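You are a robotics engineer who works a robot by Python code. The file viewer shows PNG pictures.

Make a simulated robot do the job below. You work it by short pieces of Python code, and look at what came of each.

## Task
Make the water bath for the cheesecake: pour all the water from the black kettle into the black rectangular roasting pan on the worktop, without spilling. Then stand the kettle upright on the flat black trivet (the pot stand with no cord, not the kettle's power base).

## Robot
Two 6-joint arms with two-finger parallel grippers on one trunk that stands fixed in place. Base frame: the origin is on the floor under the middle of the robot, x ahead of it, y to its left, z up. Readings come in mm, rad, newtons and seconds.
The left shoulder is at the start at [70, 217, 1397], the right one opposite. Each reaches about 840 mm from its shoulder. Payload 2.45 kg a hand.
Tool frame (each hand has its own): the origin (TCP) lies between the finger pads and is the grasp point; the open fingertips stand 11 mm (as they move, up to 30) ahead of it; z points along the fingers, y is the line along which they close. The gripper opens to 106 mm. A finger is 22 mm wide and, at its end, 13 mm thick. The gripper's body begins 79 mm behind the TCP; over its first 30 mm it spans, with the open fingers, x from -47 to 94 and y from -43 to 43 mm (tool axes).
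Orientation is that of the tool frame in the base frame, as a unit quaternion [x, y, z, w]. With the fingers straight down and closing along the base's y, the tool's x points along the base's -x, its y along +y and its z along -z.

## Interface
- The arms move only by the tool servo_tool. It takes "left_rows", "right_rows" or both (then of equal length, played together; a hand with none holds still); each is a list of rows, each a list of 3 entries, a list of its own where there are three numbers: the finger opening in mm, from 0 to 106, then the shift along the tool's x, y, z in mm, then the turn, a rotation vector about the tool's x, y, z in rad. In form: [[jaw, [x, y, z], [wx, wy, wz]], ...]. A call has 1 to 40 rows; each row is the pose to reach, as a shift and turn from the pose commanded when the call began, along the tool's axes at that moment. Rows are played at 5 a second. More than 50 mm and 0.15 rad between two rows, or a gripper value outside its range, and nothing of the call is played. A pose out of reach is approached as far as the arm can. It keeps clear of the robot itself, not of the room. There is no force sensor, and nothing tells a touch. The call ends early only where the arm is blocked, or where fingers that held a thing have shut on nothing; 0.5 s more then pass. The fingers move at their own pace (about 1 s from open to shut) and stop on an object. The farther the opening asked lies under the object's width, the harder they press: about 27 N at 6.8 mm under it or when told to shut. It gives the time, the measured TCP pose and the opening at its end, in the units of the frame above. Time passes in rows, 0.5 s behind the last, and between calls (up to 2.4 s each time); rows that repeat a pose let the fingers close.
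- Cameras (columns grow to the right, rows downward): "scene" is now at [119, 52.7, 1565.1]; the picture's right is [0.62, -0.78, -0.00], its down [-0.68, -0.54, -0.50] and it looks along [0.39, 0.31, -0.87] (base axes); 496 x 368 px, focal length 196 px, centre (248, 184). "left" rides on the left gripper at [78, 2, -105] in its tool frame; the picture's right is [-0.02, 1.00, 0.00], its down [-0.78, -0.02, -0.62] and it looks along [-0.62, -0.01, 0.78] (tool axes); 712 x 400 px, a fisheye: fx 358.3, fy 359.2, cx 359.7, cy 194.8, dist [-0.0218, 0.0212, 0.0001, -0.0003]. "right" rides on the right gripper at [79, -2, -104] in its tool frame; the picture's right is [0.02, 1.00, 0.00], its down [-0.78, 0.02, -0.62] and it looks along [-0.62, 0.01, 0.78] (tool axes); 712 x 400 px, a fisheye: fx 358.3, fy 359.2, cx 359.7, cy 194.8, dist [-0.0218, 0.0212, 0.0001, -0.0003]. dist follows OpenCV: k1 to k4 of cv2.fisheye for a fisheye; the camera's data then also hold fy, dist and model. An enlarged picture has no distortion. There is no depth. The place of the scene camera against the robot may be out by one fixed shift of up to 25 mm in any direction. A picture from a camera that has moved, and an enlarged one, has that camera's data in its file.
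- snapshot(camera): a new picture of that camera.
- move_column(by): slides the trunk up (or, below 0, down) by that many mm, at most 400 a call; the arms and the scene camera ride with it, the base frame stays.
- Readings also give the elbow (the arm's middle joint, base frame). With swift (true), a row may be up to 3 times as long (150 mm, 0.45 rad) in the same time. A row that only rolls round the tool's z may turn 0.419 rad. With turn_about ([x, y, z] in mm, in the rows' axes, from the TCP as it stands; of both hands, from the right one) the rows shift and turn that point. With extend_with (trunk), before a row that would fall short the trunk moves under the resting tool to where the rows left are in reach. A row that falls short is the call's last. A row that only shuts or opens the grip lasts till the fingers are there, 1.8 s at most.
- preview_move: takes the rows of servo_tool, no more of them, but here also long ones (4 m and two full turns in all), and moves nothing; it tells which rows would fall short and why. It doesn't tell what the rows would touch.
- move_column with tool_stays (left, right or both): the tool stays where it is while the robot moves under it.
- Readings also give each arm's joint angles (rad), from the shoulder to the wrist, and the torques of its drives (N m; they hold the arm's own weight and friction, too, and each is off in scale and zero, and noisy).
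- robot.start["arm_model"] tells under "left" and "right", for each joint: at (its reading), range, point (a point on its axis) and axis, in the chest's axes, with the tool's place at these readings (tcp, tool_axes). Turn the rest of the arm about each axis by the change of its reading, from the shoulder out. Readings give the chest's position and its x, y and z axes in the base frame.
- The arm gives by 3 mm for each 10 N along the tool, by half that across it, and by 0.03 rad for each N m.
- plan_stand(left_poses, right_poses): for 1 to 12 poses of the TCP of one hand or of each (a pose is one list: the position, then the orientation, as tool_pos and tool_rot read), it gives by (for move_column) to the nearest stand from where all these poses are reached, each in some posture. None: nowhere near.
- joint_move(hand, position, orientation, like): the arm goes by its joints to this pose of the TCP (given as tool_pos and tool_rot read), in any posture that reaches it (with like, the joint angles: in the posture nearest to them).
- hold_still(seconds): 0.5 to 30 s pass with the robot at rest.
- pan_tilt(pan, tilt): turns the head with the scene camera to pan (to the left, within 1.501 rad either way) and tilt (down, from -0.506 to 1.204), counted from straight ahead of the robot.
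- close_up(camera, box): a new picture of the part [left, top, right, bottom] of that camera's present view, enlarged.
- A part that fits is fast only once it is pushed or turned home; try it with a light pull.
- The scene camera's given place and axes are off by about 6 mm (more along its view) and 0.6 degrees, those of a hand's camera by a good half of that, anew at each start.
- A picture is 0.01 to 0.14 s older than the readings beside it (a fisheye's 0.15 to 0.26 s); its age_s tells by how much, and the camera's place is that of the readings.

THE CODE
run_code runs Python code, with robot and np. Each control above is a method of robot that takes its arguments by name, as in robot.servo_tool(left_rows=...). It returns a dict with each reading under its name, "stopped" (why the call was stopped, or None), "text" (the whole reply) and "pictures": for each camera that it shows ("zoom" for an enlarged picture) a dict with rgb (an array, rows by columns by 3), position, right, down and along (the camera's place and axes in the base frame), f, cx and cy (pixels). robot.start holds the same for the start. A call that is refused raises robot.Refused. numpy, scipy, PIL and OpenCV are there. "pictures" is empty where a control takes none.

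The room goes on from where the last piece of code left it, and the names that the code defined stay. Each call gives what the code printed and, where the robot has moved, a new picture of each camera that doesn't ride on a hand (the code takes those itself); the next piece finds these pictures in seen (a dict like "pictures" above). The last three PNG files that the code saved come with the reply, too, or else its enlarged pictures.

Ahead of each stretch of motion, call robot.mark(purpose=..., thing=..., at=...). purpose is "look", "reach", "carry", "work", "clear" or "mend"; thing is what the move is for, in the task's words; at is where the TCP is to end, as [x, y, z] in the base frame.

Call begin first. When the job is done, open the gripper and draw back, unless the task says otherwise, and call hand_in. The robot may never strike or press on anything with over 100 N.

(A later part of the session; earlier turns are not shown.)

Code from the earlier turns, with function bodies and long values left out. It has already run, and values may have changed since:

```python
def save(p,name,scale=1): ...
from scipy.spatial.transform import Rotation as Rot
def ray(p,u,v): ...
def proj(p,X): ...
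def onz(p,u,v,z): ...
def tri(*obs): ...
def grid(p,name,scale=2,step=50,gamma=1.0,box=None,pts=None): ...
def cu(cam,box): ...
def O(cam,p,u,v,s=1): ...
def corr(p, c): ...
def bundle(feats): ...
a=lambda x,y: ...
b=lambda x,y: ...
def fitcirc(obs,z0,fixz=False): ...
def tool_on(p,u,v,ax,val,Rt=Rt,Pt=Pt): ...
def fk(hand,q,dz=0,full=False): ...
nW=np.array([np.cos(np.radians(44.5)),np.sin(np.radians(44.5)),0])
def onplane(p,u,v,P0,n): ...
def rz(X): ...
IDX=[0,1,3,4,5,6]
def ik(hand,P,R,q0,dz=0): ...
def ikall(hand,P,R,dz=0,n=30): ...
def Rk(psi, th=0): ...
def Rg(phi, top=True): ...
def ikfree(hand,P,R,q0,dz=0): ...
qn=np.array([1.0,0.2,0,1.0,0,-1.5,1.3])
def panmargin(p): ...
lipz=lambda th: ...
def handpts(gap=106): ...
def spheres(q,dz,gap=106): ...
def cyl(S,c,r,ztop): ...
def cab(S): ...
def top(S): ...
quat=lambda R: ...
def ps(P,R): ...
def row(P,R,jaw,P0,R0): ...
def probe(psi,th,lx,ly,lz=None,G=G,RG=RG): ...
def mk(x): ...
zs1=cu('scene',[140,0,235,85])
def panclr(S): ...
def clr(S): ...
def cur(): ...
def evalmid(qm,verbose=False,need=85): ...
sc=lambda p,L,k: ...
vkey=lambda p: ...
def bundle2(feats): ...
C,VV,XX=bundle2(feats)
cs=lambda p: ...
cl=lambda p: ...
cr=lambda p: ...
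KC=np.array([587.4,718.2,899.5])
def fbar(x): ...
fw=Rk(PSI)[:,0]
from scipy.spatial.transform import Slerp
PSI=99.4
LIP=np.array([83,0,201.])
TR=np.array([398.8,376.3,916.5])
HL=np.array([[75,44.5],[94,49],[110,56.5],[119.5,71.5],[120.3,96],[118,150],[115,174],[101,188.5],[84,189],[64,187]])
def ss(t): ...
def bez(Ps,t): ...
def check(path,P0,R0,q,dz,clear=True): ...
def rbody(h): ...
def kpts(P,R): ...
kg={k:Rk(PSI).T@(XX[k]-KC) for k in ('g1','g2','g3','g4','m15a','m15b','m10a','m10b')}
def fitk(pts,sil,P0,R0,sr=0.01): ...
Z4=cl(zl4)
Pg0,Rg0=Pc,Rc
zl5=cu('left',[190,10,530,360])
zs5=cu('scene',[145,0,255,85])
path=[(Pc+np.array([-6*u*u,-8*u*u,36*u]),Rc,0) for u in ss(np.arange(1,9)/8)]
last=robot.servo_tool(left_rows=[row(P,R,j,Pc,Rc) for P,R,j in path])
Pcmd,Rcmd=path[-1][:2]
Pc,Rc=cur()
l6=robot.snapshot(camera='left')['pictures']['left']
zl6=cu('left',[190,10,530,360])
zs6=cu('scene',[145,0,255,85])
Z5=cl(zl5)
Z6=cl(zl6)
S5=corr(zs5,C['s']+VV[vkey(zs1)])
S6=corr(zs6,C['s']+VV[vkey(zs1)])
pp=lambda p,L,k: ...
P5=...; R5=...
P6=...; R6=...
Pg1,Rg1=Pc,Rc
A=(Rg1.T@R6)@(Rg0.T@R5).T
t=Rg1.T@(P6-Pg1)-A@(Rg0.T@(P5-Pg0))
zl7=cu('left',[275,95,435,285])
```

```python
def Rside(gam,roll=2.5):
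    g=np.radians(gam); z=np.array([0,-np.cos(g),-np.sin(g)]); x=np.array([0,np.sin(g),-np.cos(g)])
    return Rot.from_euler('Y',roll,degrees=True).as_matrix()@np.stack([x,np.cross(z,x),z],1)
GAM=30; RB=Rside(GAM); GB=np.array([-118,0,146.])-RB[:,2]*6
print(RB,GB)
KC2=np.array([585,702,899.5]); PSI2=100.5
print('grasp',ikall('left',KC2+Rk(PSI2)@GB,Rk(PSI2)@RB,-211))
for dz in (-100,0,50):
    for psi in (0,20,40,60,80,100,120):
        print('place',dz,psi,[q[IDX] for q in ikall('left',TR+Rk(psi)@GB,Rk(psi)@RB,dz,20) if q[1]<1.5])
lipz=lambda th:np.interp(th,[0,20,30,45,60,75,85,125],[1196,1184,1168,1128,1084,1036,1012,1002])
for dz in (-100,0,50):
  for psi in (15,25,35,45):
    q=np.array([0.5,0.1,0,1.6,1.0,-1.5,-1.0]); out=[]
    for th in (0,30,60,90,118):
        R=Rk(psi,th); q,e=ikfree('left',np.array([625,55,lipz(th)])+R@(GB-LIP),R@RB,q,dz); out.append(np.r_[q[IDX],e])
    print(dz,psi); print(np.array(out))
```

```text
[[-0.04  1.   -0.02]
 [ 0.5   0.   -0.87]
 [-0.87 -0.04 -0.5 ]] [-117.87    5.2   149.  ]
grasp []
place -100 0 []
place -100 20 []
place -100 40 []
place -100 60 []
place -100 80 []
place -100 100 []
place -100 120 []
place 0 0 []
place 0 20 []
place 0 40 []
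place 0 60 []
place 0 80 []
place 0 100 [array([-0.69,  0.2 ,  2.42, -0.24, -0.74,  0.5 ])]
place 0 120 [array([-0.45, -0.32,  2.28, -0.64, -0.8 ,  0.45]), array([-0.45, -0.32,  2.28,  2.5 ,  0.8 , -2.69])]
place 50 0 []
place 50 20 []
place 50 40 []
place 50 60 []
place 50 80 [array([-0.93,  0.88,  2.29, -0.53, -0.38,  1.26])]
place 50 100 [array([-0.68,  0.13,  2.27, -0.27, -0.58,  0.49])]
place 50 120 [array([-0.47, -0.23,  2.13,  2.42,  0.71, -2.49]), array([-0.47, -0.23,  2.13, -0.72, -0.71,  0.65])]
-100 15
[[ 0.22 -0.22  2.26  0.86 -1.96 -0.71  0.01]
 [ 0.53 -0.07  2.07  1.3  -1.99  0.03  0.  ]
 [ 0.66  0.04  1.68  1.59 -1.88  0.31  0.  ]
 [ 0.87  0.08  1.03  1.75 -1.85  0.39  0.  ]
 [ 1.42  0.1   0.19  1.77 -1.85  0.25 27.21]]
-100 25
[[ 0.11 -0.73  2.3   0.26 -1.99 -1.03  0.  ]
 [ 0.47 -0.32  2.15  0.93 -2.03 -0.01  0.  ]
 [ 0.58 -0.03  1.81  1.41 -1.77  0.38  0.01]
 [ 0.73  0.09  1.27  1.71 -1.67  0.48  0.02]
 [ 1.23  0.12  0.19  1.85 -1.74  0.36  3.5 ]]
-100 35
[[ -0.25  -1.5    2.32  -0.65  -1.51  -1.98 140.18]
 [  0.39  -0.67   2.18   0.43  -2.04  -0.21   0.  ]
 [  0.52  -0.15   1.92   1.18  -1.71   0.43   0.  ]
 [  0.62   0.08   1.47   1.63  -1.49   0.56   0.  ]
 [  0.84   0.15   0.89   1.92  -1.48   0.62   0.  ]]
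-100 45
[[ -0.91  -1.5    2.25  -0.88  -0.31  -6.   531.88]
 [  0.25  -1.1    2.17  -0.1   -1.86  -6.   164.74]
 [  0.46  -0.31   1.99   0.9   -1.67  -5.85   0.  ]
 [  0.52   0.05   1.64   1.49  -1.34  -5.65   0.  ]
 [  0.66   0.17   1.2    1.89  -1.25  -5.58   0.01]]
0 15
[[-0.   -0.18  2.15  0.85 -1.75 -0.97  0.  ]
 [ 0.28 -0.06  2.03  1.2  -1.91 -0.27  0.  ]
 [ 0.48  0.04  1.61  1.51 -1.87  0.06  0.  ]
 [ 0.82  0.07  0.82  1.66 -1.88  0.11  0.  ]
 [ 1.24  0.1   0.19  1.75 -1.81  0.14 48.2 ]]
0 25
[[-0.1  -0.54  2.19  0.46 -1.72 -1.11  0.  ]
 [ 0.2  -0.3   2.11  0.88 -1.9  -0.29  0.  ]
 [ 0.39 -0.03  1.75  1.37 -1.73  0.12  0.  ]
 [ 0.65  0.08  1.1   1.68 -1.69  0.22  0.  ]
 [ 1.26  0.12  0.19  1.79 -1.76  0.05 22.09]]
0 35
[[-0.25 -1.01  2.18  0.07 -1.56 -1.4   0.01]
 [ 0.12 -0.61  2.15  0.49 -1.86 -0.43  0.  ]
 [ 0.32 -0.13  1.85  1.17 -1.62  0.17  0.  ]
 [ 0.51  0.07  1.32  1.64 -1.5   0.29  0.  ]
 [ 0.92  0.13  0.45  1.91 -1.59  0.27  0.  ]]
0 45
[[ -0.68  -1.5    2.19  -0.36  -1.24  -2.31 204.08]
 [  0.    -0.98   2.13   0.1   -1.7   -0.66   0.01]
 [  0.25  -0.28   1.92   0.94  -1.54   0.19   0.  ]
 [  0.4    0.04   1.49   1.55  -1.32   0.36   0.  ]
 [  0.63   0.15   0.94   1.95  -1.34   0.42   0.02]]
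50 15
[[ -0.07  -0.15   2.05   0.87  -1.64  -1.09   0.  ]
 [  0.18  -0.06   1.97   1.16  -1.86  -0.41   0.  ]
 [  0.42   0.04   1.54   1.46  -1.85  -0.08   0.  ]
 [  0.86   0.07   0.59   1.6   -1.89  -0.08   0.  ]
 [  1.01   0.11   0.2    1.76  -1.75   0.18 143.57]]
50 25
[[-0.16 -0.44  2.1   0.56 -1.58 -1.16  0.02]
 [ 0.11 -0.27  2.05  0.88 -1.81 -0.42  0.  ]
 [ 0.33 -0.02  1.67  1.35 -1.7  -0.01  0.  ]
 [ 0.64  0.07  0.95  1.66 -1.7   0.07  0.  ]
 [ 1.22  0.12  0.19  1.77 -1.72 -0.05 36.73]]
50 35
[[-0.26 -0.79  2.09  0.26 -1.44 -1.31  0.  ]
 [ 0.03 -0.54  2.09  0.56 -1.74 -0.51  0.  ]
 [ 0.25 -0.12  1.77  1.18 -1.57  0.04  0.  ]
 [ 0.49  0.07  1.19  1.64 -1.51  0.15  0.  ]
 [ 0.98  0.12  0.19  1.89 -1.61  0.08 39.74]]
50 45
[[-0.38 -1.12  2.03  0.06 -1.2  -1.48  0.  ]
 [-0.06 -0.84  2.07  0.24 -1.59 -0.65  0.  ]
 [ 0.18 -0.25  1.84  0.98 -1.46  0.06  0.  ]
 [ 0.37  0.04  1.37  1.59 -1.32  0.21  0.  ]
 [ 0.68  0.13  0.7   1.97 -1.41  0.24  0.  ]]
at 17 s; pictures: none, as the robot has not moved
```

```python
for gam in (30,36,42):
  RB=Rside(gam); GB=np.array([-118,0,145.])-RB[:,2]*6
  for dz in (0,40):
    print('gam',gam,'dz',dz)
    q,e=ik('left',KC2+Rk(PSI2)@GB,Rk(PSI2)@RB,[0.3,0.8,0,1.3,0.5,-0.6,0.5],dz); print('  grasp',q[IDX],round(e,1))
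    q,e=ik('left',KC2+Rk(PSI2)@(GB-RB[:,2]*55),Rk(PSI2)@RB,q,dz); print('  pre',q[IDX],round(e,1))
    for psi in (105,115,125,135):
        q,e=ik('left',TR+Rk(psi)@GB,Rk(psi)@RB,[-0.5,0,0,2.2,-0.4,-0.7,0.5],dz); q2,e2=ik('left',TR+[0,0,50]+Rk(psi)@GB,Rk(psi)@RB,q,dz); q3,e3=ik('left',TR+Rk(psi)@(GB-RB[:,2]*60),Rk(psi)@RB,q,dz); print('  place',psi,q[IDX],round(e,1),q2[IDX],round(e2,1),q3[IDX],round(e3,1))
    q=np.array([0.1,0,0,2,1.0,-1.7,-1.0])
    for th,psi in ((10,20),(35,25),(60,30),(90,37),(118,44)):
        R=Rk(psi,th); q,e=ikfree('left',np.array([625,55,lipz(th)])+R@(GB-LIP),R@RB,q,dz); print('  pour',th,q[IDX],round(e,1))
```

```text
gam 30 dz 0
  grasp [ 0.09  0.9   1.23  1.15 -0.41 -0.23] 0.0
  pre [-0.3   1.23  1.5   0.91 -0.21  0.43] 0.0
  place 105 [-0.63  0.01  2.39 -0.3  -0.76  0.4 ] 0.0 [-0.58  0.01  2.51 -0.26 -0.93  0.34] 7.5 [-0.85 -0.3   2.51 -0.17 -0.66  0.02] 39.1
  place 115 [-0.51 -0.24  2.32 -0.52 -0.78  0.39] 0.0 [-0.47 -0.36  2.45 -0.47 -0.89  0.2 ] 0.0 [-0.79 -0.4   2.5  -0.02 -0.51 -0.67] 119.6
  place 125 [-0.39 -0.35  2.22 -0.77 -0.83  0.55] 0.0 [-0.35 -0.4   2.34 -0.74 -0.89  0.33] 20.4 [-0.72 -0.4   2.38 -0.16 -0.31 -0.73] 175.2
  place 135 [-0.26 -0.37  2.11 -0.98 -0.94  0.75] 0.0 [-0.22 -0.4   2.22 -0.97 -0.99  0.57] 19.7 [-0.49 -0.4   2.25 -1.28 -0.38  0.4 ] 168.1
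  pour 10 [ 0.04 -0.31  2.18  0.75 -1.85 -0.77] 0.0
  pour 35 [ 0.23 -0.24  2.07  0.97 -1.87 -0.19] 0.0
  pour 60 [ 0.35 -0.08  1.8   1.27 -1.67  0.15] 0.0
  pour 90 [ 0.48  0.07  1.36  1.62 -1.46  0.31] 0.0
  pour 118 [ 0.65  0.15  0.91  1.95 -1.36  0.41] 0.0
gam 30 dz 40
  grasp [ 0.14  0.8   1.09  1.26 -0.37 -0.47] 0.0
  pre [-0.19  1.04  1.39  1.09 -0.24  0.04] 0.0
  place 105 [-0.63  0.01  2.27 -0.35 -0.64  0.46] 0.0 [-0.62  0.01  2.42 -0.29 -0.79  0.39] 0.0 [-0.85 -0.17  2.46 -0.28 -0.57  0.24] 0.0
  place 115 [-0.52 -0.19  2.2  -0.58 -0.69  0.53] 0.0 [-0.51 -0.26  2.35 -0.51 -0.8   0.35] 0.0 [-0.74 -0.4   2.39 -0.42 -0.51  0.05] 36.6
  place 125 [-0.41 -0.28  2.11 -0.82 -0.77  0.71] 0.0 [-0.39 -0.38  2.25 -0.76 -0.84  0.51] 0.0 [-0.61 -0.4   2.29 -0.81 -0.49  0.29] 79.7
  place 135 [-0.28 -0.3   2.01 -1.01 -0.9   0.9 ] 0.0 [-0.26 -0.39  2.14 -0.98 -0.95  0.72] 0.0 [-0.45 -0.4   2.17 -1.21 -0.64  0.69] 87.1
  pour 10 [-0.03 -0.28  2.11  0.77 -1.75 -0.86] 0.0
  pour 35 [ 0.16 -0.22  2.02  0.97 -1.81 -0.3 ] 0.0
  pour 60 [ 0.29 -0.07  1.75  1.27 -1.64  0.04] 0.0
  pour 90 [ 0.47  0.06  1.26  1.63 -1.47  0.19] 0.0
  pour 118 [ 0.69  0.14  0.73  1.96 -1.41  0.27] 0.0
gam 36 dz 0
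  grasp [ 0.15  0.9   1.22  1.08 -0.56 -0.18] 0.0
  pre [-0.22  1.24  1.48  1.11 -0.38  0.23] 0.0
  place 105 [-0.56  0.06  2.42 -0.22 -0.95  0.39] 0.0 [-0.5   0.1   2.51 -0.19 -1.14  0.37] 15.3 [-0.76 -0.22  2.51 -0.2  -0.91  0.1 ] 62.3
  place 115 [-0.45 -0.19  2.34 -0.44 -0.97  0.36] 0.0 [-0.39 -0.28  2.46 -0.44 -1.11  0.22] 0.0 [-0.66 -0.4   2.51 -0.32 -0.74 -0.39] 101.4
  place 125 [-0.34 -0.3   2.25 -0.67 -1.01  0.48] 0.0 [-0.27 -0.4   2.36 -0.67 -1.11  0.32] 0.5 [-0.67 -0.4   2.41 -0.21 -0.4  -0.89] 217.0
  place 135 [-0.21 -0.32  2.14 -0.85 -1.1   0.67] 0.0 [-0.15 -0.4   2.24 -0.86 -1.18  0.52] 0.0 [-0.42 -0.4   2.28 -1.22 -0.47  0.18] 201.9
  pour 10 [ 0.1  -0.38  2.16  0.61 -1.97 -0.78] 0.0
  pour 35 [ 0.31 -0.26  2.01  0.94 -1.98 -0.17] 0.0
  pour 60 [ 0.43 -0.08  1.72  1.29 -1.77  0.15] 0.0
  pour 90 [ 0.57  0.06  1.22  1.65 -1.57  0.26] 0.0
  pour 118 [ 0.78  0.14  0.66  1.98 -1.51  0.3 ] 0.0
gam 36 dz 40
  grasp [ 0.19  0.81  1.09  1.12 -0.51 -0.34] 0.0
  pre [-0.13  1.06  1.39  1.11 -0.41  0.03] 0.0
  place 105 [-0.58  0.05  2.31 -0.25 -0.82  0.41] 0.0 [-0.56  0.07  2.45 -0.22 -0.98  0.38] 0.0 [-0.77 -0.11  2.51 -0.24 -0.8   0.24] 0.0
  place 115 [-0.48 -0.15  2.24 -0.47 -0.86  0.46] 0.0 [-0.44 -0.21  2.37 -0.44 -1.    0.33] 0.0 [-0.66 -0.4   2.43 -0.42 -0.74  0.05] 31.2
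  place 125 [-0.36 -0.24  2.15 -0.68 -0.93  0.61] 0.0 [-0.33 -0.32  2.27 -0.66 -1.03  0.45] 0.0 [-0.53 -0.4   2.33 -0.74 -0.7   0.2 ] 78.0
  place 135 [-0.24 -0.27  2.04 -0.86 -1.03  0.79] 0.0 [-0.2  -0.33  2.16 -0.85 -1.12  0.64] 0.0 [-0.38 -0.4   2.21 -1.04 -0.82  0.54] 81.4
  pour 10 [ 0.02 -0.35  2.11  0.63 -1.87 -0.86] 0.0
  pour 35 [ 0.23 -0.24  1.97  0.92 -1.92 -0.28] 0.0
  pour 60 [ 0.37 -0.07  1.67  1.27 -1.74  0.04] 0.0
  pour 90 [ 0.56  0.06  1.12  1.65 -1.58  0.14] 0.0
  pour 118 [ 0.98  0.13  0.19  1.95 -1.62  0.03] 0.7
gam 42 dz 0
  grasp [ 0.23  0.89  1.18  1.03 -0.72 -0.17] 0.0
  pre [-0.09  1.19  1.45  1.16 -0.6   0.11] 0.0
  place 105 [-0.49  0.13  2.43 -0.14 -1.14  0.4 ] 0.0 [-0.41  0.2   2.51 -0.1  -1.33  0.42] 14.2 [-0.64 -0.02  2.51 -0.18 -1.18  0.26] 69.4
  place 115 [-0.38 -0.12  2.35 -0.37 -1.17  0.36] 0.0 [-0.3  -0.17  2.46 -0.38 -1.33  0.27] 0.0 [-0.51 -0.4   2.51 -0.45 -1.06 -0.1 ] 50.4
  place 125 [-0.27 -0.23  2.26 -0.57 -1.2   0.47] 0.0 [-0.19 -0.3   2.36 -0.59 -1.33  0.34] 0.0 [-0.73 -0.4   2.42  0.15 -0.37 -1.51] 295.4
  place 135 [-0.15 -0.25  2.15 -0.72 -1.27  0.63] 0.0 [-0.08 -0.31  2.24 -0.75 -1.38  0.5 ] 0.0 [-0.24 -0.4   2.32 -1.03 -1.    0.26] 125.1
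  pour 10 [ 0.16 -0.46  2.14  0.45 -2.08 -0.83] 0.0
  pour 35 [ 0.38 -0.28  1.95  0.9  -2.08 -0.16] 0.0
  pour 60 [ 0.5  -0.09  1.63  1.29 -1.86  0.14] 0.0
  pour 90 [ 0.67  0.06  1.07  1.66 -1.68  0.2 ] 0.0
  pour 118 [ 1.07  0.13  0.19  1.95 -1.72  0.05] 92.2
gam 42 dz 40
  grasp [ 0.26  0.81  1.07  1.04 -0.66 -0.29] 0.0
  pre [-0.04  1.05  1.37  1.11 -0.6  -0.  ] 0.0
  place 105 [-0.52  0.1   2.33 -0.17 -1.    0.4 ] 0.0 [-0.48  0.14  2.45 -0.14 -1.17  0.4 ] 0.0 [-0.68 -0.01  2.51 -0.19 -1.04  0.3 ] 12.3
  place 115 [-0.42 -0.1   2.25 -0.38 -1.04  0.43] 0.0 [-0.37 -0.13  2.38 -0.37 -1.2   0.34] 0.0 [-0.56 -0.4   2.46 -0.43 -0.99  0.11] 9.7
  place 125 [-0.31 -0.19  2.16 -0.57 -1.1   0.56] 0.0 [-0.25 -0.24  2.28 -0.57 -1.22  0.44] 0.0 [-0.44 -0.4   2.36 -0.69 -0.97  0.22] 53.2
  place 135 [-0.19 -0.21  2.06 -0.72 -1.18  0.73] 0.0 [-0.14 -0.26  2.17 -0.73 -1.29  0.6 ] 0.0 [-0.29 -0.4   2.24 -0.91 -1.06  0.48] 55.1
  pour 10 [ 0.08 -0.42  2.1   0.47 -1.98 -0.89] 0.0
  pour 35 [ 0.3  -0.26  1.92  0.87 -2.02 -0.27] 0.0
  pour 60 [ 0.45 -0.08  1.58  1.27 -1.84  0.03] 0.0
  pour 90 [ 0.66  0.05  0.95  1.65 -1.69  0.08] 0.0
  pour 118 [ 0.96  0.13  0.22  1.96 -1.66  0.05] 33.9
at 17 s; pictures: none, as the robot has not moved
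```

```python
for gam in (25,32):
  RB=Rside(gam); GB=np.array([-118,0,145.])-RB[:,2]*6
  for dz in (20,60):
    print('gam',gam,'dz',dz)
    for psi in (-40,-30,-20,-10,0,10,95,100,105):
        o=[]
        for off in ([0,0,0],[0,0,60],-Rk(psi)@RB[:,2]*50):
            o.append([q[IDX] for q in ikall('left',TR+off+Rk(psi)@GB,Rk(psi)@RB,dz,14) if q[1]<1.5 and q[5]<0])
        print(psi,o)
```

```text
gam 25 dz 20
-40 [[], [], []]
-30 [[], [], []]
-20 [[], [array([-0.28,  1.28,  1.32,  2.27, -1.94, -2.13])], []]
-10 [[], [], [array([-0.25,  1.19,  1.15,  2.23, -1.9 , -2.16])]]
0 [[], [], []]
10 [[], [], []]
95 [[array([-0.78,  0.31,  2.34, -0.35, -0.49,  0.68])], [], [array([-0.98,  0.43,  2.48, -0.6 , -0.5 ,  1.  ])]]
100 [[array([-0.72,  0.13,  2.32, -0.36, -0.52,  0.55])], [array([-0.71,  0.23,  2.5 , -0.3 , -0.72,  0.57])], [array([-0.91,  0.09,  2.46, -0.41, -0.47,  0.56])]]
105 [[array([-0.67, -0.02,  2.3 , -0.42, -0.54,  0.5 ])], [array([-0.65, -0.04,  2.48, -0.32, -0.72,  0.36])], [array([-0.85, -0.19,  2.44, -0.32, -0.45,  0.27])]]
gam 25 dz 60
-40 [[], [], []]
-30 [[], [], []]
-20 [[], [], []]
-10 [[array([-0.25,  1.02,  1.2 ,  2.07, -1.83, -2.16])], [array([-0.55,  1.38,  1.39,  2.48, -1.65, -2.21])], []]
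0 [[array([-0.54,  1.18,  1.37,  2.38, -1.51, -2.17])], [], [array([-0.5 ,  1.23,  1.24,  2.42, -1.63, -2.21])]]
10 [[], [], []]
95 [[array([-0.75,  0.22,  2.21, -0.37, -0.36,  0.64])], [array([-0.79,  0.37,  2.4 , -0.35, -0.55,  0.74])], []]
100 [[array([-0.7 ,  0.09,  2.19, -0.43, -0.4 ,  0.6 ])], [array([-0.72,  0.15,  2.39, -0.33, -0.58,  0.54])], [array([-0.88,  0.06,  2.33, -0.48, -0.36,  0.62])]]
105 [[array([-0.65, -0.02,  2.17, -0.52, -0.44,  0.62])], [array([-0.67, -0.03,  2.36, -0.38, -0.6 ,  0.45])], [array([-0.83, -0.13,  2.31, -0.48, -0.37,  0.48])]]
gam 32 dz 20
-40 [[], [], []]
-30 [[], [], []]
-20 [[array([-0.22,  1.15,  1.3 ,  2.02, -1.89, -2.16])], [], []]
-10 [[], [], []]
0 [[], [], []]
10 [[], [], []]
95 [[array([-0.73,  0.39,  2.39, -0.18, -0.68,  0.61])], [], []]
100 [[array([-0.67,  0.19,  2.37, -0.22, -0.73,  0.48])], [], []]
105 [[array([-0.62,  0.02,  2.35, -0.29, -0.76,  0.42])], [array([-0.57,  0.04,  2.51, -0.24, -0.96,  0.36])], [array([-0.79, -0.14,  2.51, -0.26, -0.71,  0.23])]]
gam 32 dz 60
-40 [[], [], []]
-30 [[], [], []]
-20 [[array([-0.11,  0.99,  1.17,  1.82, -1.95, -2.22])], [array([-0.29,  1.24,  1.35,  2.13, -1.84, -2.16])], []]
-10 [[array([-0.38,  1.15,  1.34,  2.13, -1.65, -2.15])], [], [array([-0.29,  1.18,  1.21,  2.13, -1.78, -2.18])]]
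0 [[array([-0.77,  1.43,  1.49,  2.58, -1.28, -2.26])], [], []]
10 [[], [], []]
95 [[array([-0.72,  0.28,  2.26, -0.18, -0.56,  0.51])], [array([-0.74,  0.47,  2.45, -0.19, -0.75,  0.69])], [array([-0.91,  0.39,  2.42, -0.34, -0.57,  0.74])]]
100 [[array([-0.67,  0.13,  2.25, -0.24, -0.6 ,  0.47])], [array([-0.67,  0.22,  2.43, -0.2 , -0.8 ,  0.5 ])], [array([-0.84,  0.12,  2.41, -0.29, -0.59,  0.49])]]
105 [[array([-0.62,  0.02,  2.22, -0.34, -0.64,  0.47])], [array([-0.61,  0.03,  2.4 , -0.27, -0.82,  0.39])], [array([-0.78, -0.09,  2.38, -0.32, -0.61,  0.35])]]
at 17 s; pictures: none, as the robot has not moved
```

```python
GAM=28; RB=Rside(GAM); GB=np.array([-118,0,145.])-RB[:,2]*7
def pv(name,P,R): print(name,robot.preview_move(left_rows=[row(P,R,0,*cur())])['text'].split(';')[2:3])
pv('grasp',KC2+Rk(PSI2)@GB,Rk(PSI2)@RB)
for psi in (100,105,110):
    pv('place %d'%psi,TR+Rk(psi)@GB,Rk(psi)@RB); pv(' above',TR+[0,0,35]+Rk(psi)@GB,Rk(psi)@RB); pv(' back',TR+Rk(psi)@(GB+[0,50,10]),Rk(psi)@RB)
for th,psi in ((10,20),(35,25),(60,30),(90,37),(118,46)):
    R=Rk(psi,th); pv('pour %d'%th,np.array([625,55,lipz(th)])+R@(GB-LIP),R@RB)
```

```text
grasp [' the last pose is in reach with the trunk moved by 100.0 mm']
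place 100 [' the last pose is in reach with the trunk moved by 200.0 mm']
 above [' the last pose is in reach with the trunk moved by 250.0 mm']
 back [' the last pose is in reach with the trunk moved by 250.0 mm']
place 105 [' the last pose is in reach with the trunk moved by 200.0 mm']
 above [' the last pose is in reach with the trunk moved by 200.0 mm']
 back [' no clear posture reaches the last pose from here']
place 110 [' no clear posture reaches the last pose from here']
 above [' no clear posture reaches the last pose from here']
 back [' no clear posture reaches the last pose from here']
pour 10 [' the last pose is in reach with the trunk moved by -350.0 mm']
pour 35 []
pour 60 []
pour 90 []
pour 118 []
at 17 s; pictures: scene
```

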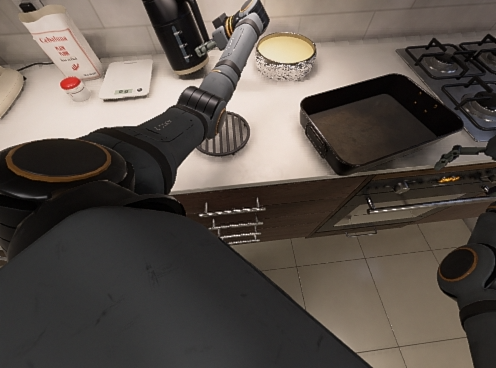

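```python
Pc,Rc=Pcmd,Rcmd
fw2=Rk(PSI2)[:,0]
path=[(Pc+np.array([0,0,-36*u])-fw2*(12*(1-(1-u)**1.3)),Rc,0) for u in ss(np.arange(1,9)/8)]
Pd=path[-1][0]
path+=[(Pd,Rc,0),(Pd,Rc,46)]
Pm=np.array([600,505,1030.]); Rm=Rk(73)@Rg(30,False); sl=Slerp([0,1],Rot.from_matrix([Rc,Rm]))
N=12
for i in range(1,N+1):
    t=i/N; path.append((bez([Pd,Pd-Rc[:,2]*70,Pd-Rc[:,2]*108,Pm],ss(t)),sl(ss((t-0.42)/0.58)).as_matrix(),46))
KCn=KC2.copy(); HB=KC2-119.5*fw2
def top(S):
    n=S[:,:3]@nW; return (np.hypot(np.maximum(365-n,0),np.maximum(S[:,2]-900,0))-S[:,3]).min()
def clr(S): return cyl(S,KCn,72,1140),cyl(S,HB,8,1100),min(top(S),cyl(S,TR,90,917),cyl(S,(824,433),115,975),panclr(S)),cab(S)
check(path,Pc,Rc,np.array(last['left_joint angles']),-211)
rows=[row(P,R,j,Pc,Rc) for P,R,j in path]
print(robot.preview_move(left_rows=rows)['text'])
print([ik('left',Pm,Rm,qn,dz) for dz in (-100,0,62)])
```

```text
1 [ 596.  610. 1000.] 0 step 2 0.000 [ 1.02  0.39  0.74 -0.81 -1.58  1.32] dq 0.07 e 0.0 [-12.   7.  44. 202.] 1069.0
2 [597. 608. 996.] 0 step 4 0.000 [ 1.02  0.38  0.74 -0.82 -1.58  1.33] dq 0.01 e 0.0 [-10.   9.  42. 206.] 1067.0
3 [597. 606. 991.] 0 step 6 0.000 [ 1.01  0.38  0.73 -0.82 -1.57  1.34] dq 0.01 e 0.0 [ -8.  11.  41. 212.] 1065.0
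4 [598. 603. 984.] 0 step 7 0.000 [ 1.    0.37  0.73 -0.82 -1.57  1.35] dq 0.01 e 0.0 [ -6.  13.  40. 219.] 1063.0
5 [598. 601. 977.] 0 step 7 0.000 [ 1.    0.37  0.72 -0.82 -1.56  1.36] dq 0.01 e 0.0 [ -4.  16.  34. 226.] 1061.0
6 [598. 600. 972.] 0 step 6 0.000 [ 0.99  0.36  0.71 -0.82 -1.56  1.38] dq 0.01 e 0.0 [ -2.  17.  28. 232.] 1060.0
7 [598. 599. 968.] 0 step 4 0.000 [ 0.99  0.36  0.7  -0.82 -1.55  1.39] dq 0.01 e 0.0 [ -1.  18.  24. 236.] 1059.0
8 [598. 599. 966.] 0 step 2 0.000 [ 0.99  0.36  0.7  -0.82 -1.55  1.39] dq 0.00 e 0.0 [ -1.  18.  23. 237.] 1059.0
9 [598. 599. 966.] 0 step 0 0.000 [ 0.99  0.36  0.7  -0.82 -1.55  1.39] dq 0.00 e 0.0 [ -1.  18.  23. 237.] 1059.0
10 [598. 599. 966.] 46 step 0 0.000 [ 0.99  0.36  0.7  -0.82 -1.55  1.39] dq 0.00 e 0.0 [  3.  18.  23. 237.] 1059.0
11 [599. 595. 968.] 46 step 4 0.000 [ 0.99  0.36  0.71 -0.83 -1.56  1.39] dq 0.01 e 0.0 [  7.  22.  25. 236.] 1058.0
12 [601. 586. 974.] 46 step 11 0.000 [ 0.98  0.34  0.74 -0.83 -1.59  1.37] dq 0.03 e 0.0 [ 16.  15.  31. 231.] 1056.0
13 [603. 573. 982.] 46 step 15 0.000 [ 0.98  0.32  0.78 -0.85 -1.62  1.36] dq 0.04 e 0.0 [ 29.   7.  35. 225.] 1054.0
14 [605. 558. 991.] 46 step 18 0.000 [ 0.98  0.3   0.82 -0.87 -1.66  1.34] dq 0.04 e 0.0 [ 44.   6.  35. 218.] 1053.0
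15 [ 607.  543. 1000.] 46 step 17 0.000 [ 0.98  0.27  0.85 -0.89 -1.69  1.33] dq 0.03 e 0.0 [ 58.   9.  35. 212.] 1052.0
16 [ 608.  530. 1008.] 46 step 16 0.024 [ 0.96  0.25  0.92 -0.9  -1.71  1.29] dq 0.07 e 0.0 [ 72.  19.  40. 208.] 1046.0
17 [ 608.  520. 1015.] 46 step 13 0.065 [ 0.91  0.24  1.04 -0.89 -1.72  1.21] dq 0.12 e 0.0 [ 81.  30.  48. 208.] 1032.0
18 [ 607.  513. 1021.] 46 step 9 0.090 [ 0.84  0.25  1.18 -0.86 -1.7   1.12] dq 0.14 e 0.0 [ 86.  38.  40. 212.] 1015.0
19 [ 605.  508. 1025.] 46 step 6 0.099 [ 0.77  0.26  1.32 -0.8  -1.68  1.03] dq 0.13 e 0.0 [ 87.  39.  30. 217.] 1000.0
20 [ 603.  506. 1028.] 46 step 4 0.091 [ 0.71  0.29  1.42 -0.74 -1.66  0.96] dq 0.11 e 0.0 [ 86.  40.  24. 223.] 989.0
21 [ 601.  505. 1029.] 46 step 3 0.067 [ 0.66  0.31  1.5  -0.68 -1.64  0.92] dq 0.07 e 0.0 [ 85.  39.  17. 227.] 982.0
22 [ 600.  505. 1030.] 46 step 1 0.026 [ 0.65  0.32  1.52 -0.66 -1.63  0.9 ] dq 0.03 e 0.0 [ 85.  39.  14. 229.] 979.0
every row is in reach
[(array([ 0.5 ,  0.29,  0.  ,  1.4 , -0.69, -1.45,  1.11]), np.float64(0.002766942701354766)), (array([ 0.46,  0.24,  0.  ,  1.15, -0.78, -1.26,  1.32]), np.float64(0.012454264846868488)), (array([ 0.5 ,  0.21,  0.  ,  0.9 , -0.88, -1.12,  1.49]), np.float64(0.0002510138305995726))]
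at 17 s; pictures: scene
```

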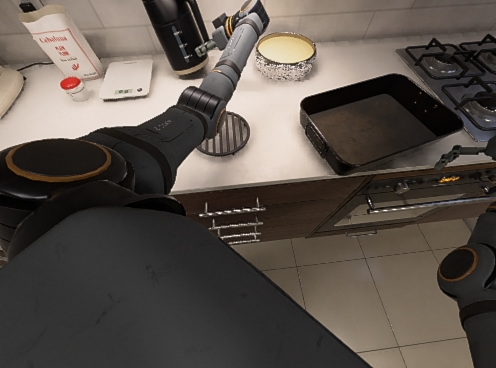

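```python
path=path[:10]
Pm=np.array([604,512,1052.]); Rm=Rk(83)@Rg(30,False); sl=Slerp([0,1],Rot.from_matrix([Rc,Rm]))
N=10
for i in range(1,N+1):
    t=i/N; path.append((bez([Pd,Pd-Rc[:,2]*60,Pd-Rc[:,2]*95+[0,0,10],Pm],ss(t)),sl(ss((t-0.45)/0.55)).as_matrix(),46))
check(path[9:],Pd,Rc,np.array(last['left_joint angles']),-211)
q_,e=ik('left',Pm,Rm,qn,62); print(q_,e); assert e<1 and q_[3]>0.5
rows=[row(P,R,j,Pc,Rc) for P,R,j in path]
t=robot.preview_move(left_rows=rows)['text']; print(t); assert 'every row' in t
robot.mark(purpose='mend',thing='black kettle',at=Pm.tolist())
last=robot.servo_tool(left_rows=rows); print(last['text'])
l7=robot.snapshot(camera='left')['pictures']['left']; grid(cl(l7),'a.png',1.6,50,0.55,pts=kpts(KC2,Rk(PSI2)))
zl8=cu('left',[290,40,560,340]); grid(cl(zl8),'b.png',1.5,50,0.5,pts=kpts(KC2,Rk(PSI2)))
zs8=cu('scene',[145,0,255,90]); S8=corr(zs8,C['s']+VV[vkey(zs1)]); grid(S8,'c.png',2.2,50,0.55,pts=kpts(KC2,Rk(PSI2)))
```

```text
1 [598. 599. 966.] 46 step 0 0.000 [ 0.99  0.36  0.7  -0.82 -1.55  1.39] dq 0.11 e 0.0 [  3.  18.  23. 237.] 1059.0
2 [599. 594. 969.] 46 step 5 0.000 [ 0.99  0.35  0.72 -0.83 -1.56  1.38] dq 0.02 e 0.0 [  8.  22.  25. 235.] 1058.0
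3 [601. 583. 976.] 46 step 13 0.000 [ 0.98  0.34  0.75 -0.84 -1.59  1.37] dq 0.04 e 0.0 [ 18.  13.  32. 230.] 1056.0
4 [603. 569. 986.] 46 step 18 0.000 [ 0.98  0.31  0.79 -0.85 -1.63  1.35] dq 0.04 e 0.0 [ 33.   6.  35. 222.] 1054.0
5 [606. 553. 998.] 46 step 20 0.000 [ 0.98  0.29  0.83 -0.87 -1.67  1.33] dq 0.04 e 0.0 [ 49.   6.  35. 212.] 1053.0
6 [ 607.  538. 1010.] 46 step 19 0.007 [ 0.98  0.27  0.88 -0.89 -1.71  1.3 ] dq 0.05 e 0.0 [ 63.  13.  38. 203.] 1052.0
7 [ 608.  527. 1023.] 46 step 17 0.046 [ 0.95  0.25  0.98 -0.9  -1.73  1.23] dq 0.10 e 0.0 [ 74.  23.  44. 197.] 1043.0
8 [ 607.  519. 1034.] 46 step 14 0.072 [ 0.9   0.25  1.11 -0.88 -1.73  1.14] dq 0.13 e 0.0 [ 80.  31.  53. 195.] 1031.0
9 [ 606.  515. 1043.] 46 step 10 0.077 [ 0.85  0.26  1.22 -0.85 -1.72  1.06] dq 0.12 e 0.0 [ 83.  36.  43. 194.] 1020.0
10 [ 605.  513. 1050.] 46 step 7 0.061 [ 0.82  0.27  1.31 -0.82 -1.71  1.  ] dq 0.08 e 0.0 [ 83.  36.  37. 195.] 1012.0
11 [ 604.  512. 1052.] 46 step 2 0.025 [ 0.8   0.28  1.34 -0.8  -1.7   0.98] dq 0.03 e 0.0 [ 83.  36.  35. 196.] 1009.0
[ 0.67  0.2   0.    0.71 -0.92 -1.24  1.6 ] 0.0029014514800259055
every row is in reach
time: 22.0
left_tool_pos: [602.7, 511.8, 1052.6]
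left_tool_rot: [-0.574, 0.649, 0.33, 0.374]
left_finger_gap: 45.5
left_joint angles: [0.789, 0.281, 0.0, 1.372, -0.794, -1.717, 0.969]
left_joint torques: [15.87, 4.85, 0.12, 5.9, -0.94, 0.78, 0.09]
left_elbow: [296.2, 301.0, 1006.6]
right_tool_pos: [642.4, -215.5, 941.8]
right_tool_rot: [0.0, 1.0, -0.001, -0.001]
right_finger_gap: 106.1
right_joint angles: [0.984, 0.0, 0.0, 1.038, -0.002, -2.021, 0.0]
right_joint torques: [16.08, 0.69, 0.12, 9.11, 0.05, 0.14, -0.04]
right_elbow: [334.6, -216.9, 1045.7]
left joints allow a turn about the tool's z of: [3.84, -1.92]
trunk travel left (down, up): [-660.0, 280.0]
chest position: [4.3, 0.6, 1187.4]
chest axes: [[1.0, 0.0, -0.0039], [0.0, 1.0, -0.0006], [0.0039, 0.0006, 1.0]]
head pan, tilt: [0.67, 1.047]
at 22 s; pictures: scene, a.png, b.png, c.png
```

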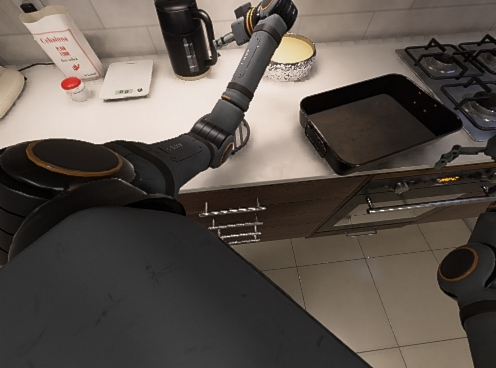

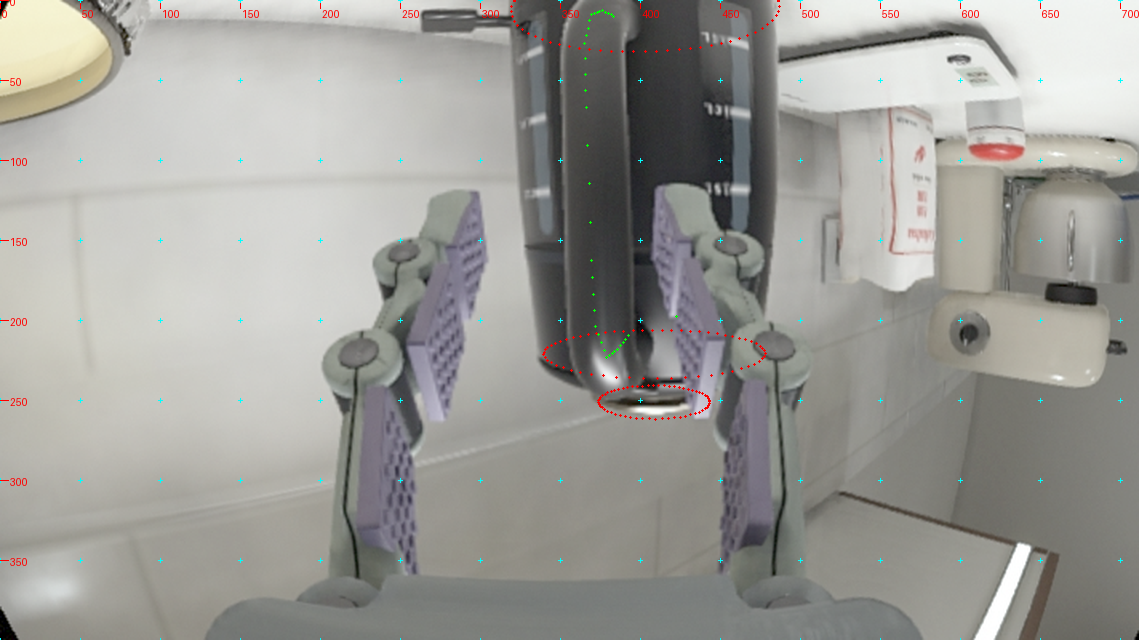

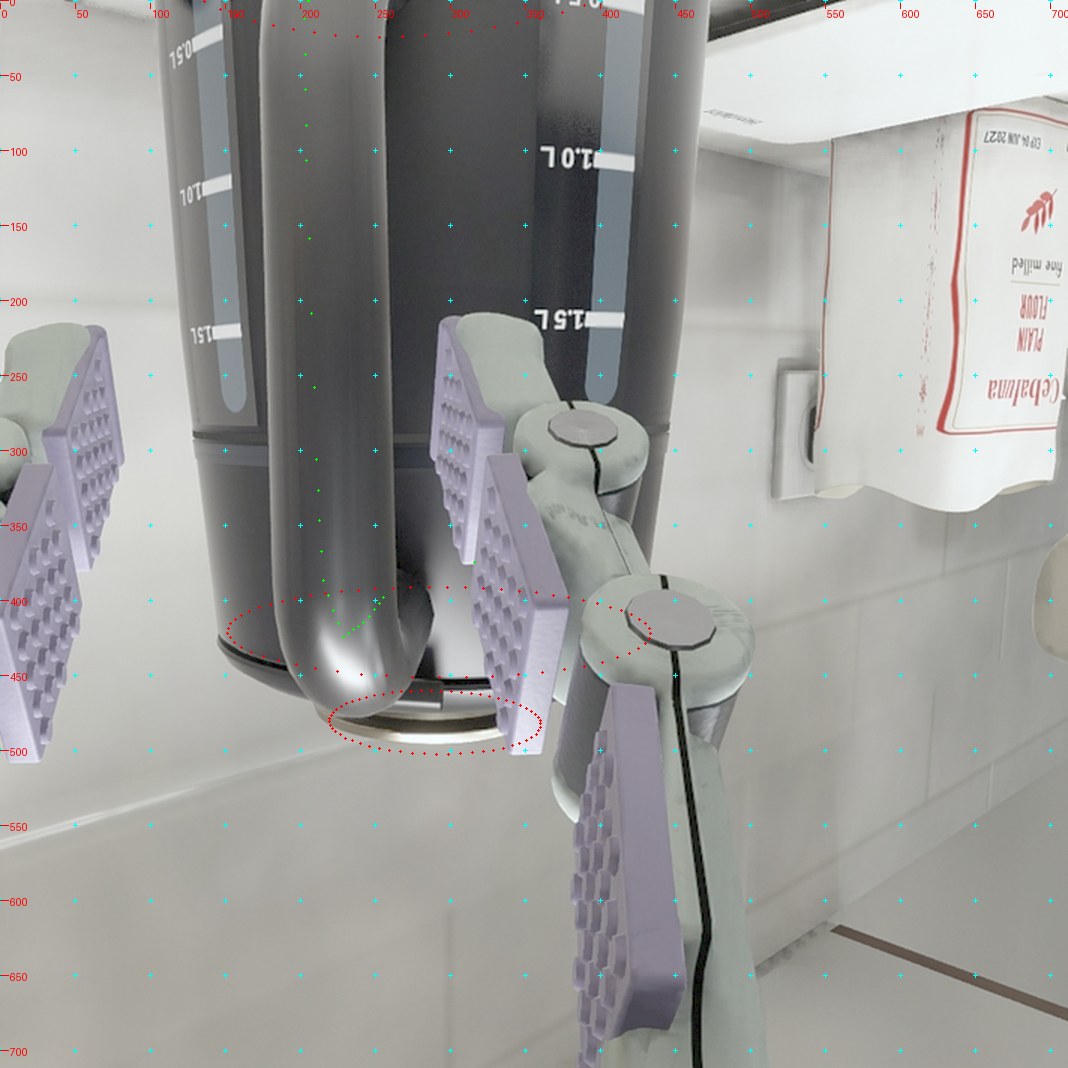

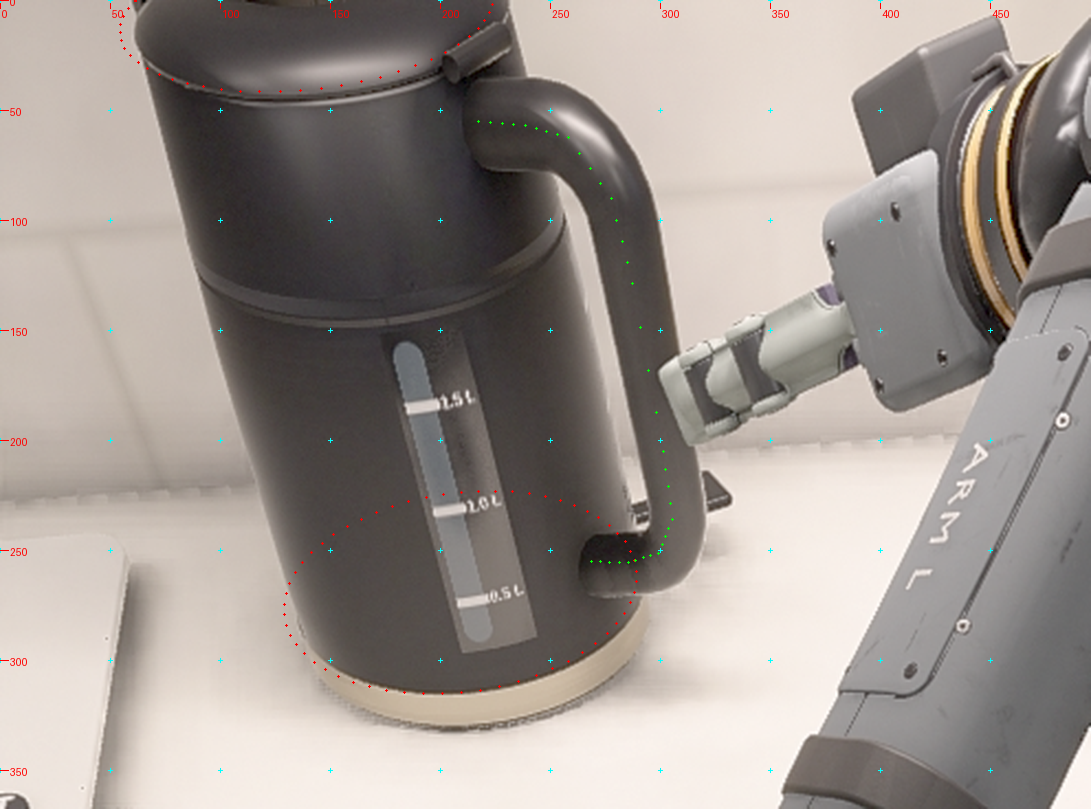

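```python
Z8=cl(zl8)
P8,R8=fitk(pp(Z8,[(634,162,'m10a'),(594,158,'m10b'),(624,320,'m15a'),(587,319,'m15b')],1.5)+pp(S8,[(463,654,'g3'),(537,636,'g4'),(406,409,'m15a'),(439,405,'m15b'),(433,512,'m10a'),(465,508,'m10b')],2.2),sc(Z8,[(162,40),(216,620),(707,40),(669,400)],1.5),KC2,Rk(PSI2),0.01)
print(P8,Rot.from_matrix(R8).as_euler('ZYX',degrees=True))
robot.mark(purpose='reach',thing='black kettle',at=(KC2+Rk(PSI2)@GB).tolist())
last=robot.move_column(by=272,tool_stays='left'); print(last['text'])
r2=robot.snapshot(camera='right')['pictures']['right']; save(r2,'b.png',1.5)
```

```text
fit [-4.12  0.35  0.44] [ 0.65  0.22 -1.06] res 2.214004261741657
[585.41 697.89 899.94] [99.44  0.22  0.65]
time: 26.6
left_tool_pos: [603.1, 510.9, 1051.7]
left_tool_rot: [-0.576, 0.648, 0.332, 0.373]
left_finger_gap: 45.5
left_joint angles: [0.635, 0.197, 0.0, 0.766, -0.908, -1.264, 1.583]
left_joint torques: [15.78, 4.19, 0.23, 6.24, -1.11, 0.15, 0.19]
left_elbow: [267.9, 273.2, 1244.3]
right_tool_pos: [640.6, -216.2, 1212.7]
right_tool_rot: [0.0, 1.0, -0.001, -0.001]
right_finger_gap: 106.1
right_joint angles: [0.977, 0.0, 0.0, 1.049, -0.002, -2.023, 0.0]
right_joint torques: [15.6, 0.01, 0.21, 8.52, 0.05, 0.12, -0.18]
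right_elbow: [334.5, -216.3, 1317.8]
trunk travel left (down, up): [-932.0, 8.0]
chest position: [6.0, 0.1, 1458.3]
chest axes: [[1.0, 0.0, -0.0039], [0.0, 1.0, -0.0005], [0.0039, 0.0005, 1.0]]
head pan, tilt: [0.67, 1.047]
at 27 s; pictures: scene, b.png
```

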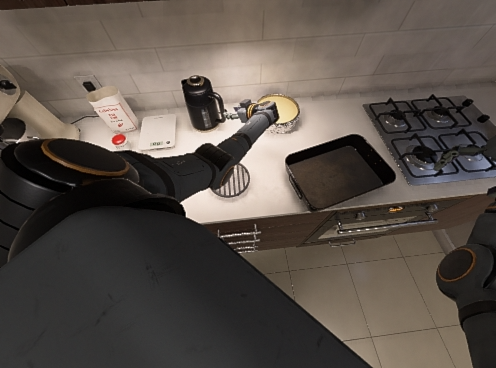

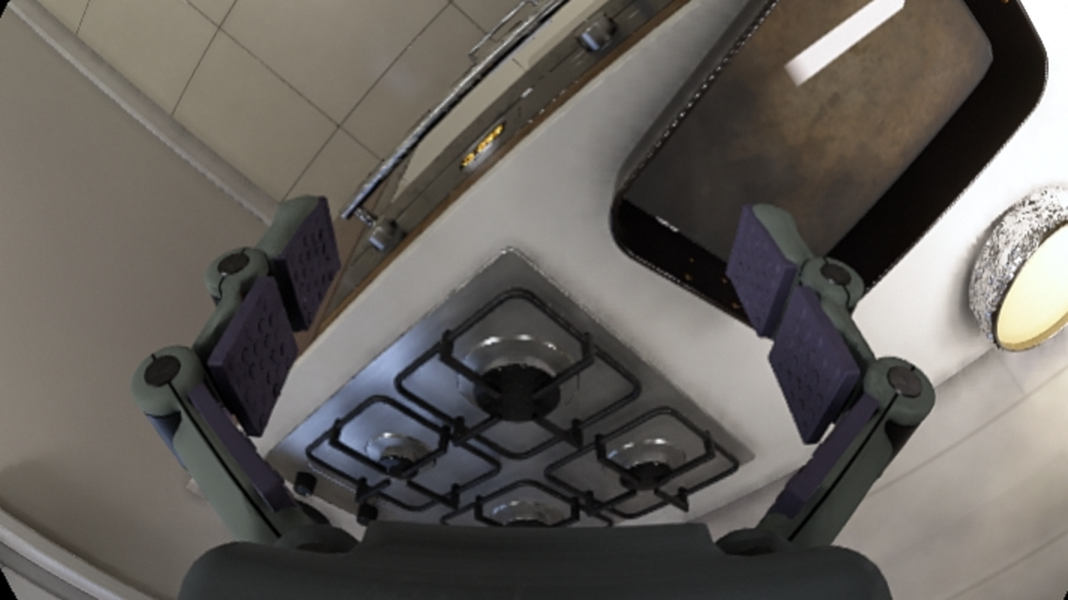

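```python
zr_dry=cu('right',[400,0,712,260]); zs_dry=cu('scene',[275,120,405,220])
KC2=np.array([586.3,698.8,899.5]); PSI2=99.5; DZ=61
HD=np.array([[-(A[0]+(B[0]-A[0])*t),0,A[1]+(B[1]-A[1])*t] for A,B in zip(HL[:-1],HL[1:]) for t in np.linspace(0,1,12)])
def fingerpts(gap):
    L=[]
    for sg in (-1,1):
        for z in np.linspace(-75,30,22):
            th=np.interp(z,[-75,-33,0,12,30],[26,24,22,14,13])
            for x in (-12,0,12): L+=[[x,sg*gap/2,z],[x,sg*(gap/2+th/2),z],[x,sg*(gap/2+th),z]]
    for x in np.linspace(-47,94,12):
        for y in np.linspace(-43,43,7): L+=[[x,y,-79],[x,y,-109]]
    return np.array(L)
def kclr(P,R,gap,Pk,Rkk):
    W=(fingerpts(gap)@R.T+P-Pk)@Rkk
    dh=np.linalg.norm(W[:,None]-HD[None],axis=2).min()-11
    db=np.hypot(np.maximum(np.hypot(W[:,0],W[:,1])-rbody(np.minimum(W[:,2],207)),0),np.maximum(W[:,2]-238,0)).min()
    return round(dh,1),round(db,1)
Rb=Rk(PSI2)@RB; Pb=KC2+Rk(PSI2)@GB
print('final',kclr(Pb,Rb,40,KC2,Rk(PSI2)),kclr(Pb,Rb,22,KC2,Rk(PSI2)))
Pc,Rc=cur(); sl=Slerp([0,1],Rot.from_matrix([Rc,Rb])); N=22; path=[]
Pe=Pb-Rb[:,2]*42
for i in range(1,N+1):
    t=i/N; path.append((bez([Pc,Pc+[-45,8,14],Pb-Rb[:,2]*100+[0,0,-12],Pe],ss(t)),sl(ss(t/0.9)).as_matrix(),45.5-5.5*ss((t-0.3)/0.3)))
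def clr(S): return min(top(S),cyl(S,TR,90,917),cyl(S,(824,433),115,975),panclr(S)),cab(S)
check(path,Pc,Rc,np.array(last['left_joint angles']),DZ)
print([kclr(P,R,j,KC2,Rk(PSI2)) for P,R,j in path])
rows=[row(P,R,j,Pc,Rc) for P,R,j in path]
print(robot.preview_move(left_rows=rows+[row(Pb,Rb,40,Pc,Rc)])['text'])
```

```text
final (np.float64(8.4), np.float64(9.6)) (np.float64(-0.5), np.float64(18.6))
1 [ 602.  511. 1052.] 45 step 1 0.010 [ 0.65  0.2   0.74 -0.91 -1.25  1.58] dq 0.02 e 0.0 [ 87. 197.] 1244.0
2 [ 600.  512. 1053.] 45 step 2 0.027 [ 0.6   0.2   0.81 -0.89 -1.25  1.55] dq 0.07 e 0.0 [ 93. 199.] 1236.0
3 [ 596.  512. 1054.] 45 step 4 0.043 [ 0.54  0.22  0.91 -0.86 -1.23  1.5 ] dq 0.10 e 0.0 [101. 202.] 1225.0
4 [ 591.  514. 1055.] 45 step 5 0.057 [ 0.47  0.24  1.02 -0.82 -1.21  1.44] dq 0.11 e 0.0 [100. 206.] 1214.0
5 [ 586.  516. 1057.] 45 step 7 0.068 [ 0.39  0.27  1.14 -0.77 -1.18  1.38] dq 0.11 e 0.0 [ 99. 209.] 1205.0
6 [ 579.  519. 1059.] 45 step 8 0.078 [ 0.31  0.31  1.24 -0.7  -1.14  1.32] dq 0.11 e 0.0 [ 99. 210.] 1198.0
7 [ 572.  523. 1062.] 45 step 8 0.086 [ 0.23  0.36  1.34 -0.61 -1.09  1.27] dq 0.10 e 0.0 [100. 212.] 1194.0
8 [ 565.  527. 1064.] 44 step 9 0.092 [ 0.15  0.43  1.42 -0.52 -1.03  1.22] dq 0.09 e 0.0 [102. 213.] 1195.0
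9 [ 558.  532. 1067.] 43 step 9 0.096 [ 0.07  0.5   1.49 -0.42 -0.95  1.19] dq 0.10 e 0.0 [104. 214.] 1201.0
10 [ 552.  538. 1069.] 42 step 9 0.097 [-0.01  0.59  1.54 -0.32 -0.87  1.17] dq 0.10 e 0.0 [107. 215.] 1211.0
11 [ 547.  544. 1071.] 41 step 8 0.097 [-0.08  0.68  1.57 -0.22 -0.77  1.15] dq 0.10 e 0.0 [109. 214.] 1226.0
12 [ 543.  550. 1072.] 40 step 7 0.095 [-0.14  0.77  1.57 -0.14 -0.66  1.14] dq 0.11 e 0.0 [111. 210.] 1243.0
13 [ 541.  555. 1073.] 40 step 6 0.091 [-0.19  0.85  1.56 -0.05 -0.55  1.12] dq 0.12 e 0.0 [112. 206.] 1260.0
14 [ 541.  560. 1073.] 40 step 5 0.085 [-0.22  0.91  1.53  0.03 -0.43  1.07] dq 0.12 e 0.0 [113. 202.] 1273.0
15 [ 542.  565. 1073.] 40 step 5 0.076 [-0.23  0.94  1.49  0.16 -0.33  0.95] dq 0.13 e 0.0 [114. 199.] 1282.0
16 [ 544.  569. 1073.] 40 step 4 0.066 [-0.22  0.96  1.44  0.38 -0.24  0.71] dq 0.24 e 0.0 [115. 197.] 1285.0
17 [ 548.  571. 1072.] 40 step 5 0.054 [-0.2   0.96  1.39  0.73 -0.2   0.34] dq 0.37 e 0.0 [117. 193.] 1285.0
18 [ 552.  573. 1071.] 40 step 5 0.040 [-0.17  0.95  1.34  1.08 -0.19 -0.05] dq 0.39 e 0.0 [118. 189.] 1283.0
19 [ 556.  575. 1070.] 40 step 5 0.024 [-0.14  0.93  1.31  1.29 -0.21 -0.29] dq 0.24 e 0.0 [119. 186.] 1279.0
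20 [ 560.  576. 1068.] 40 step 4 0.006 [-0.11  0.92  1.28  1.35 -0.22 -0.37] dq 0.08 e 0.0 [118. 184.] 1276.0
21 [ 562.  576. 1068.] 40 step 3 0.000 [-0.1   0.91  1.27  1.36 -0.23 -0.39] dq 0.02 e 0.0 [117. 184.] 1274.0
22 [ 563.  576. 1067.] 40 step 1 0.000 [-0.09  0.91  1.27  1.36 -0.24 -0.4 ] dq 0.01 e 0.0 [117. 184.] 1273.0
[(np.float64(31.8), np.float64(85.9)), (np.float64(31.8), np.float64(84.8)), (np.float64(31.7), np.float64(83.0)), (np.float64(31.7), np.float64(80.4)), (np.float64(31.9), np.float64(77.2)), (np.float64(32.5), np.float64(73.4)), (np.float64(31.8), np.float64(69.0)), (np.float64(30.9), np.float64(64.3)), (np.float64(30.4), np.float64(59.4)), (np.float64(30.1), np.float64(54.5)), (np.float64(30.1), np.float64(49.5)), (np.float64(30.0), np.float64(44.5)), (np.float64(29.7), np.float64(39.7)), (np.float64(28.8), np.float64(34.9)), (np.float64(27.3), np.float64(30.7)), (np.float64(25.1), np.float64(27.1)), (np.float64(22.1), np.float64(24.3)), (np.float64(18.2), np.float64(22.4)), (np.float64(15.1), np.float64(21.1)), (np.float64(12.8), np.float64(20.2)), (np.float64(11.5), np.float64(19.6)), (np.float64(11.0), np.float64(19.2))]
every row is in reach
at 27 s; pictures: scene, 132_zoom.png, 133_zoom.png
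```

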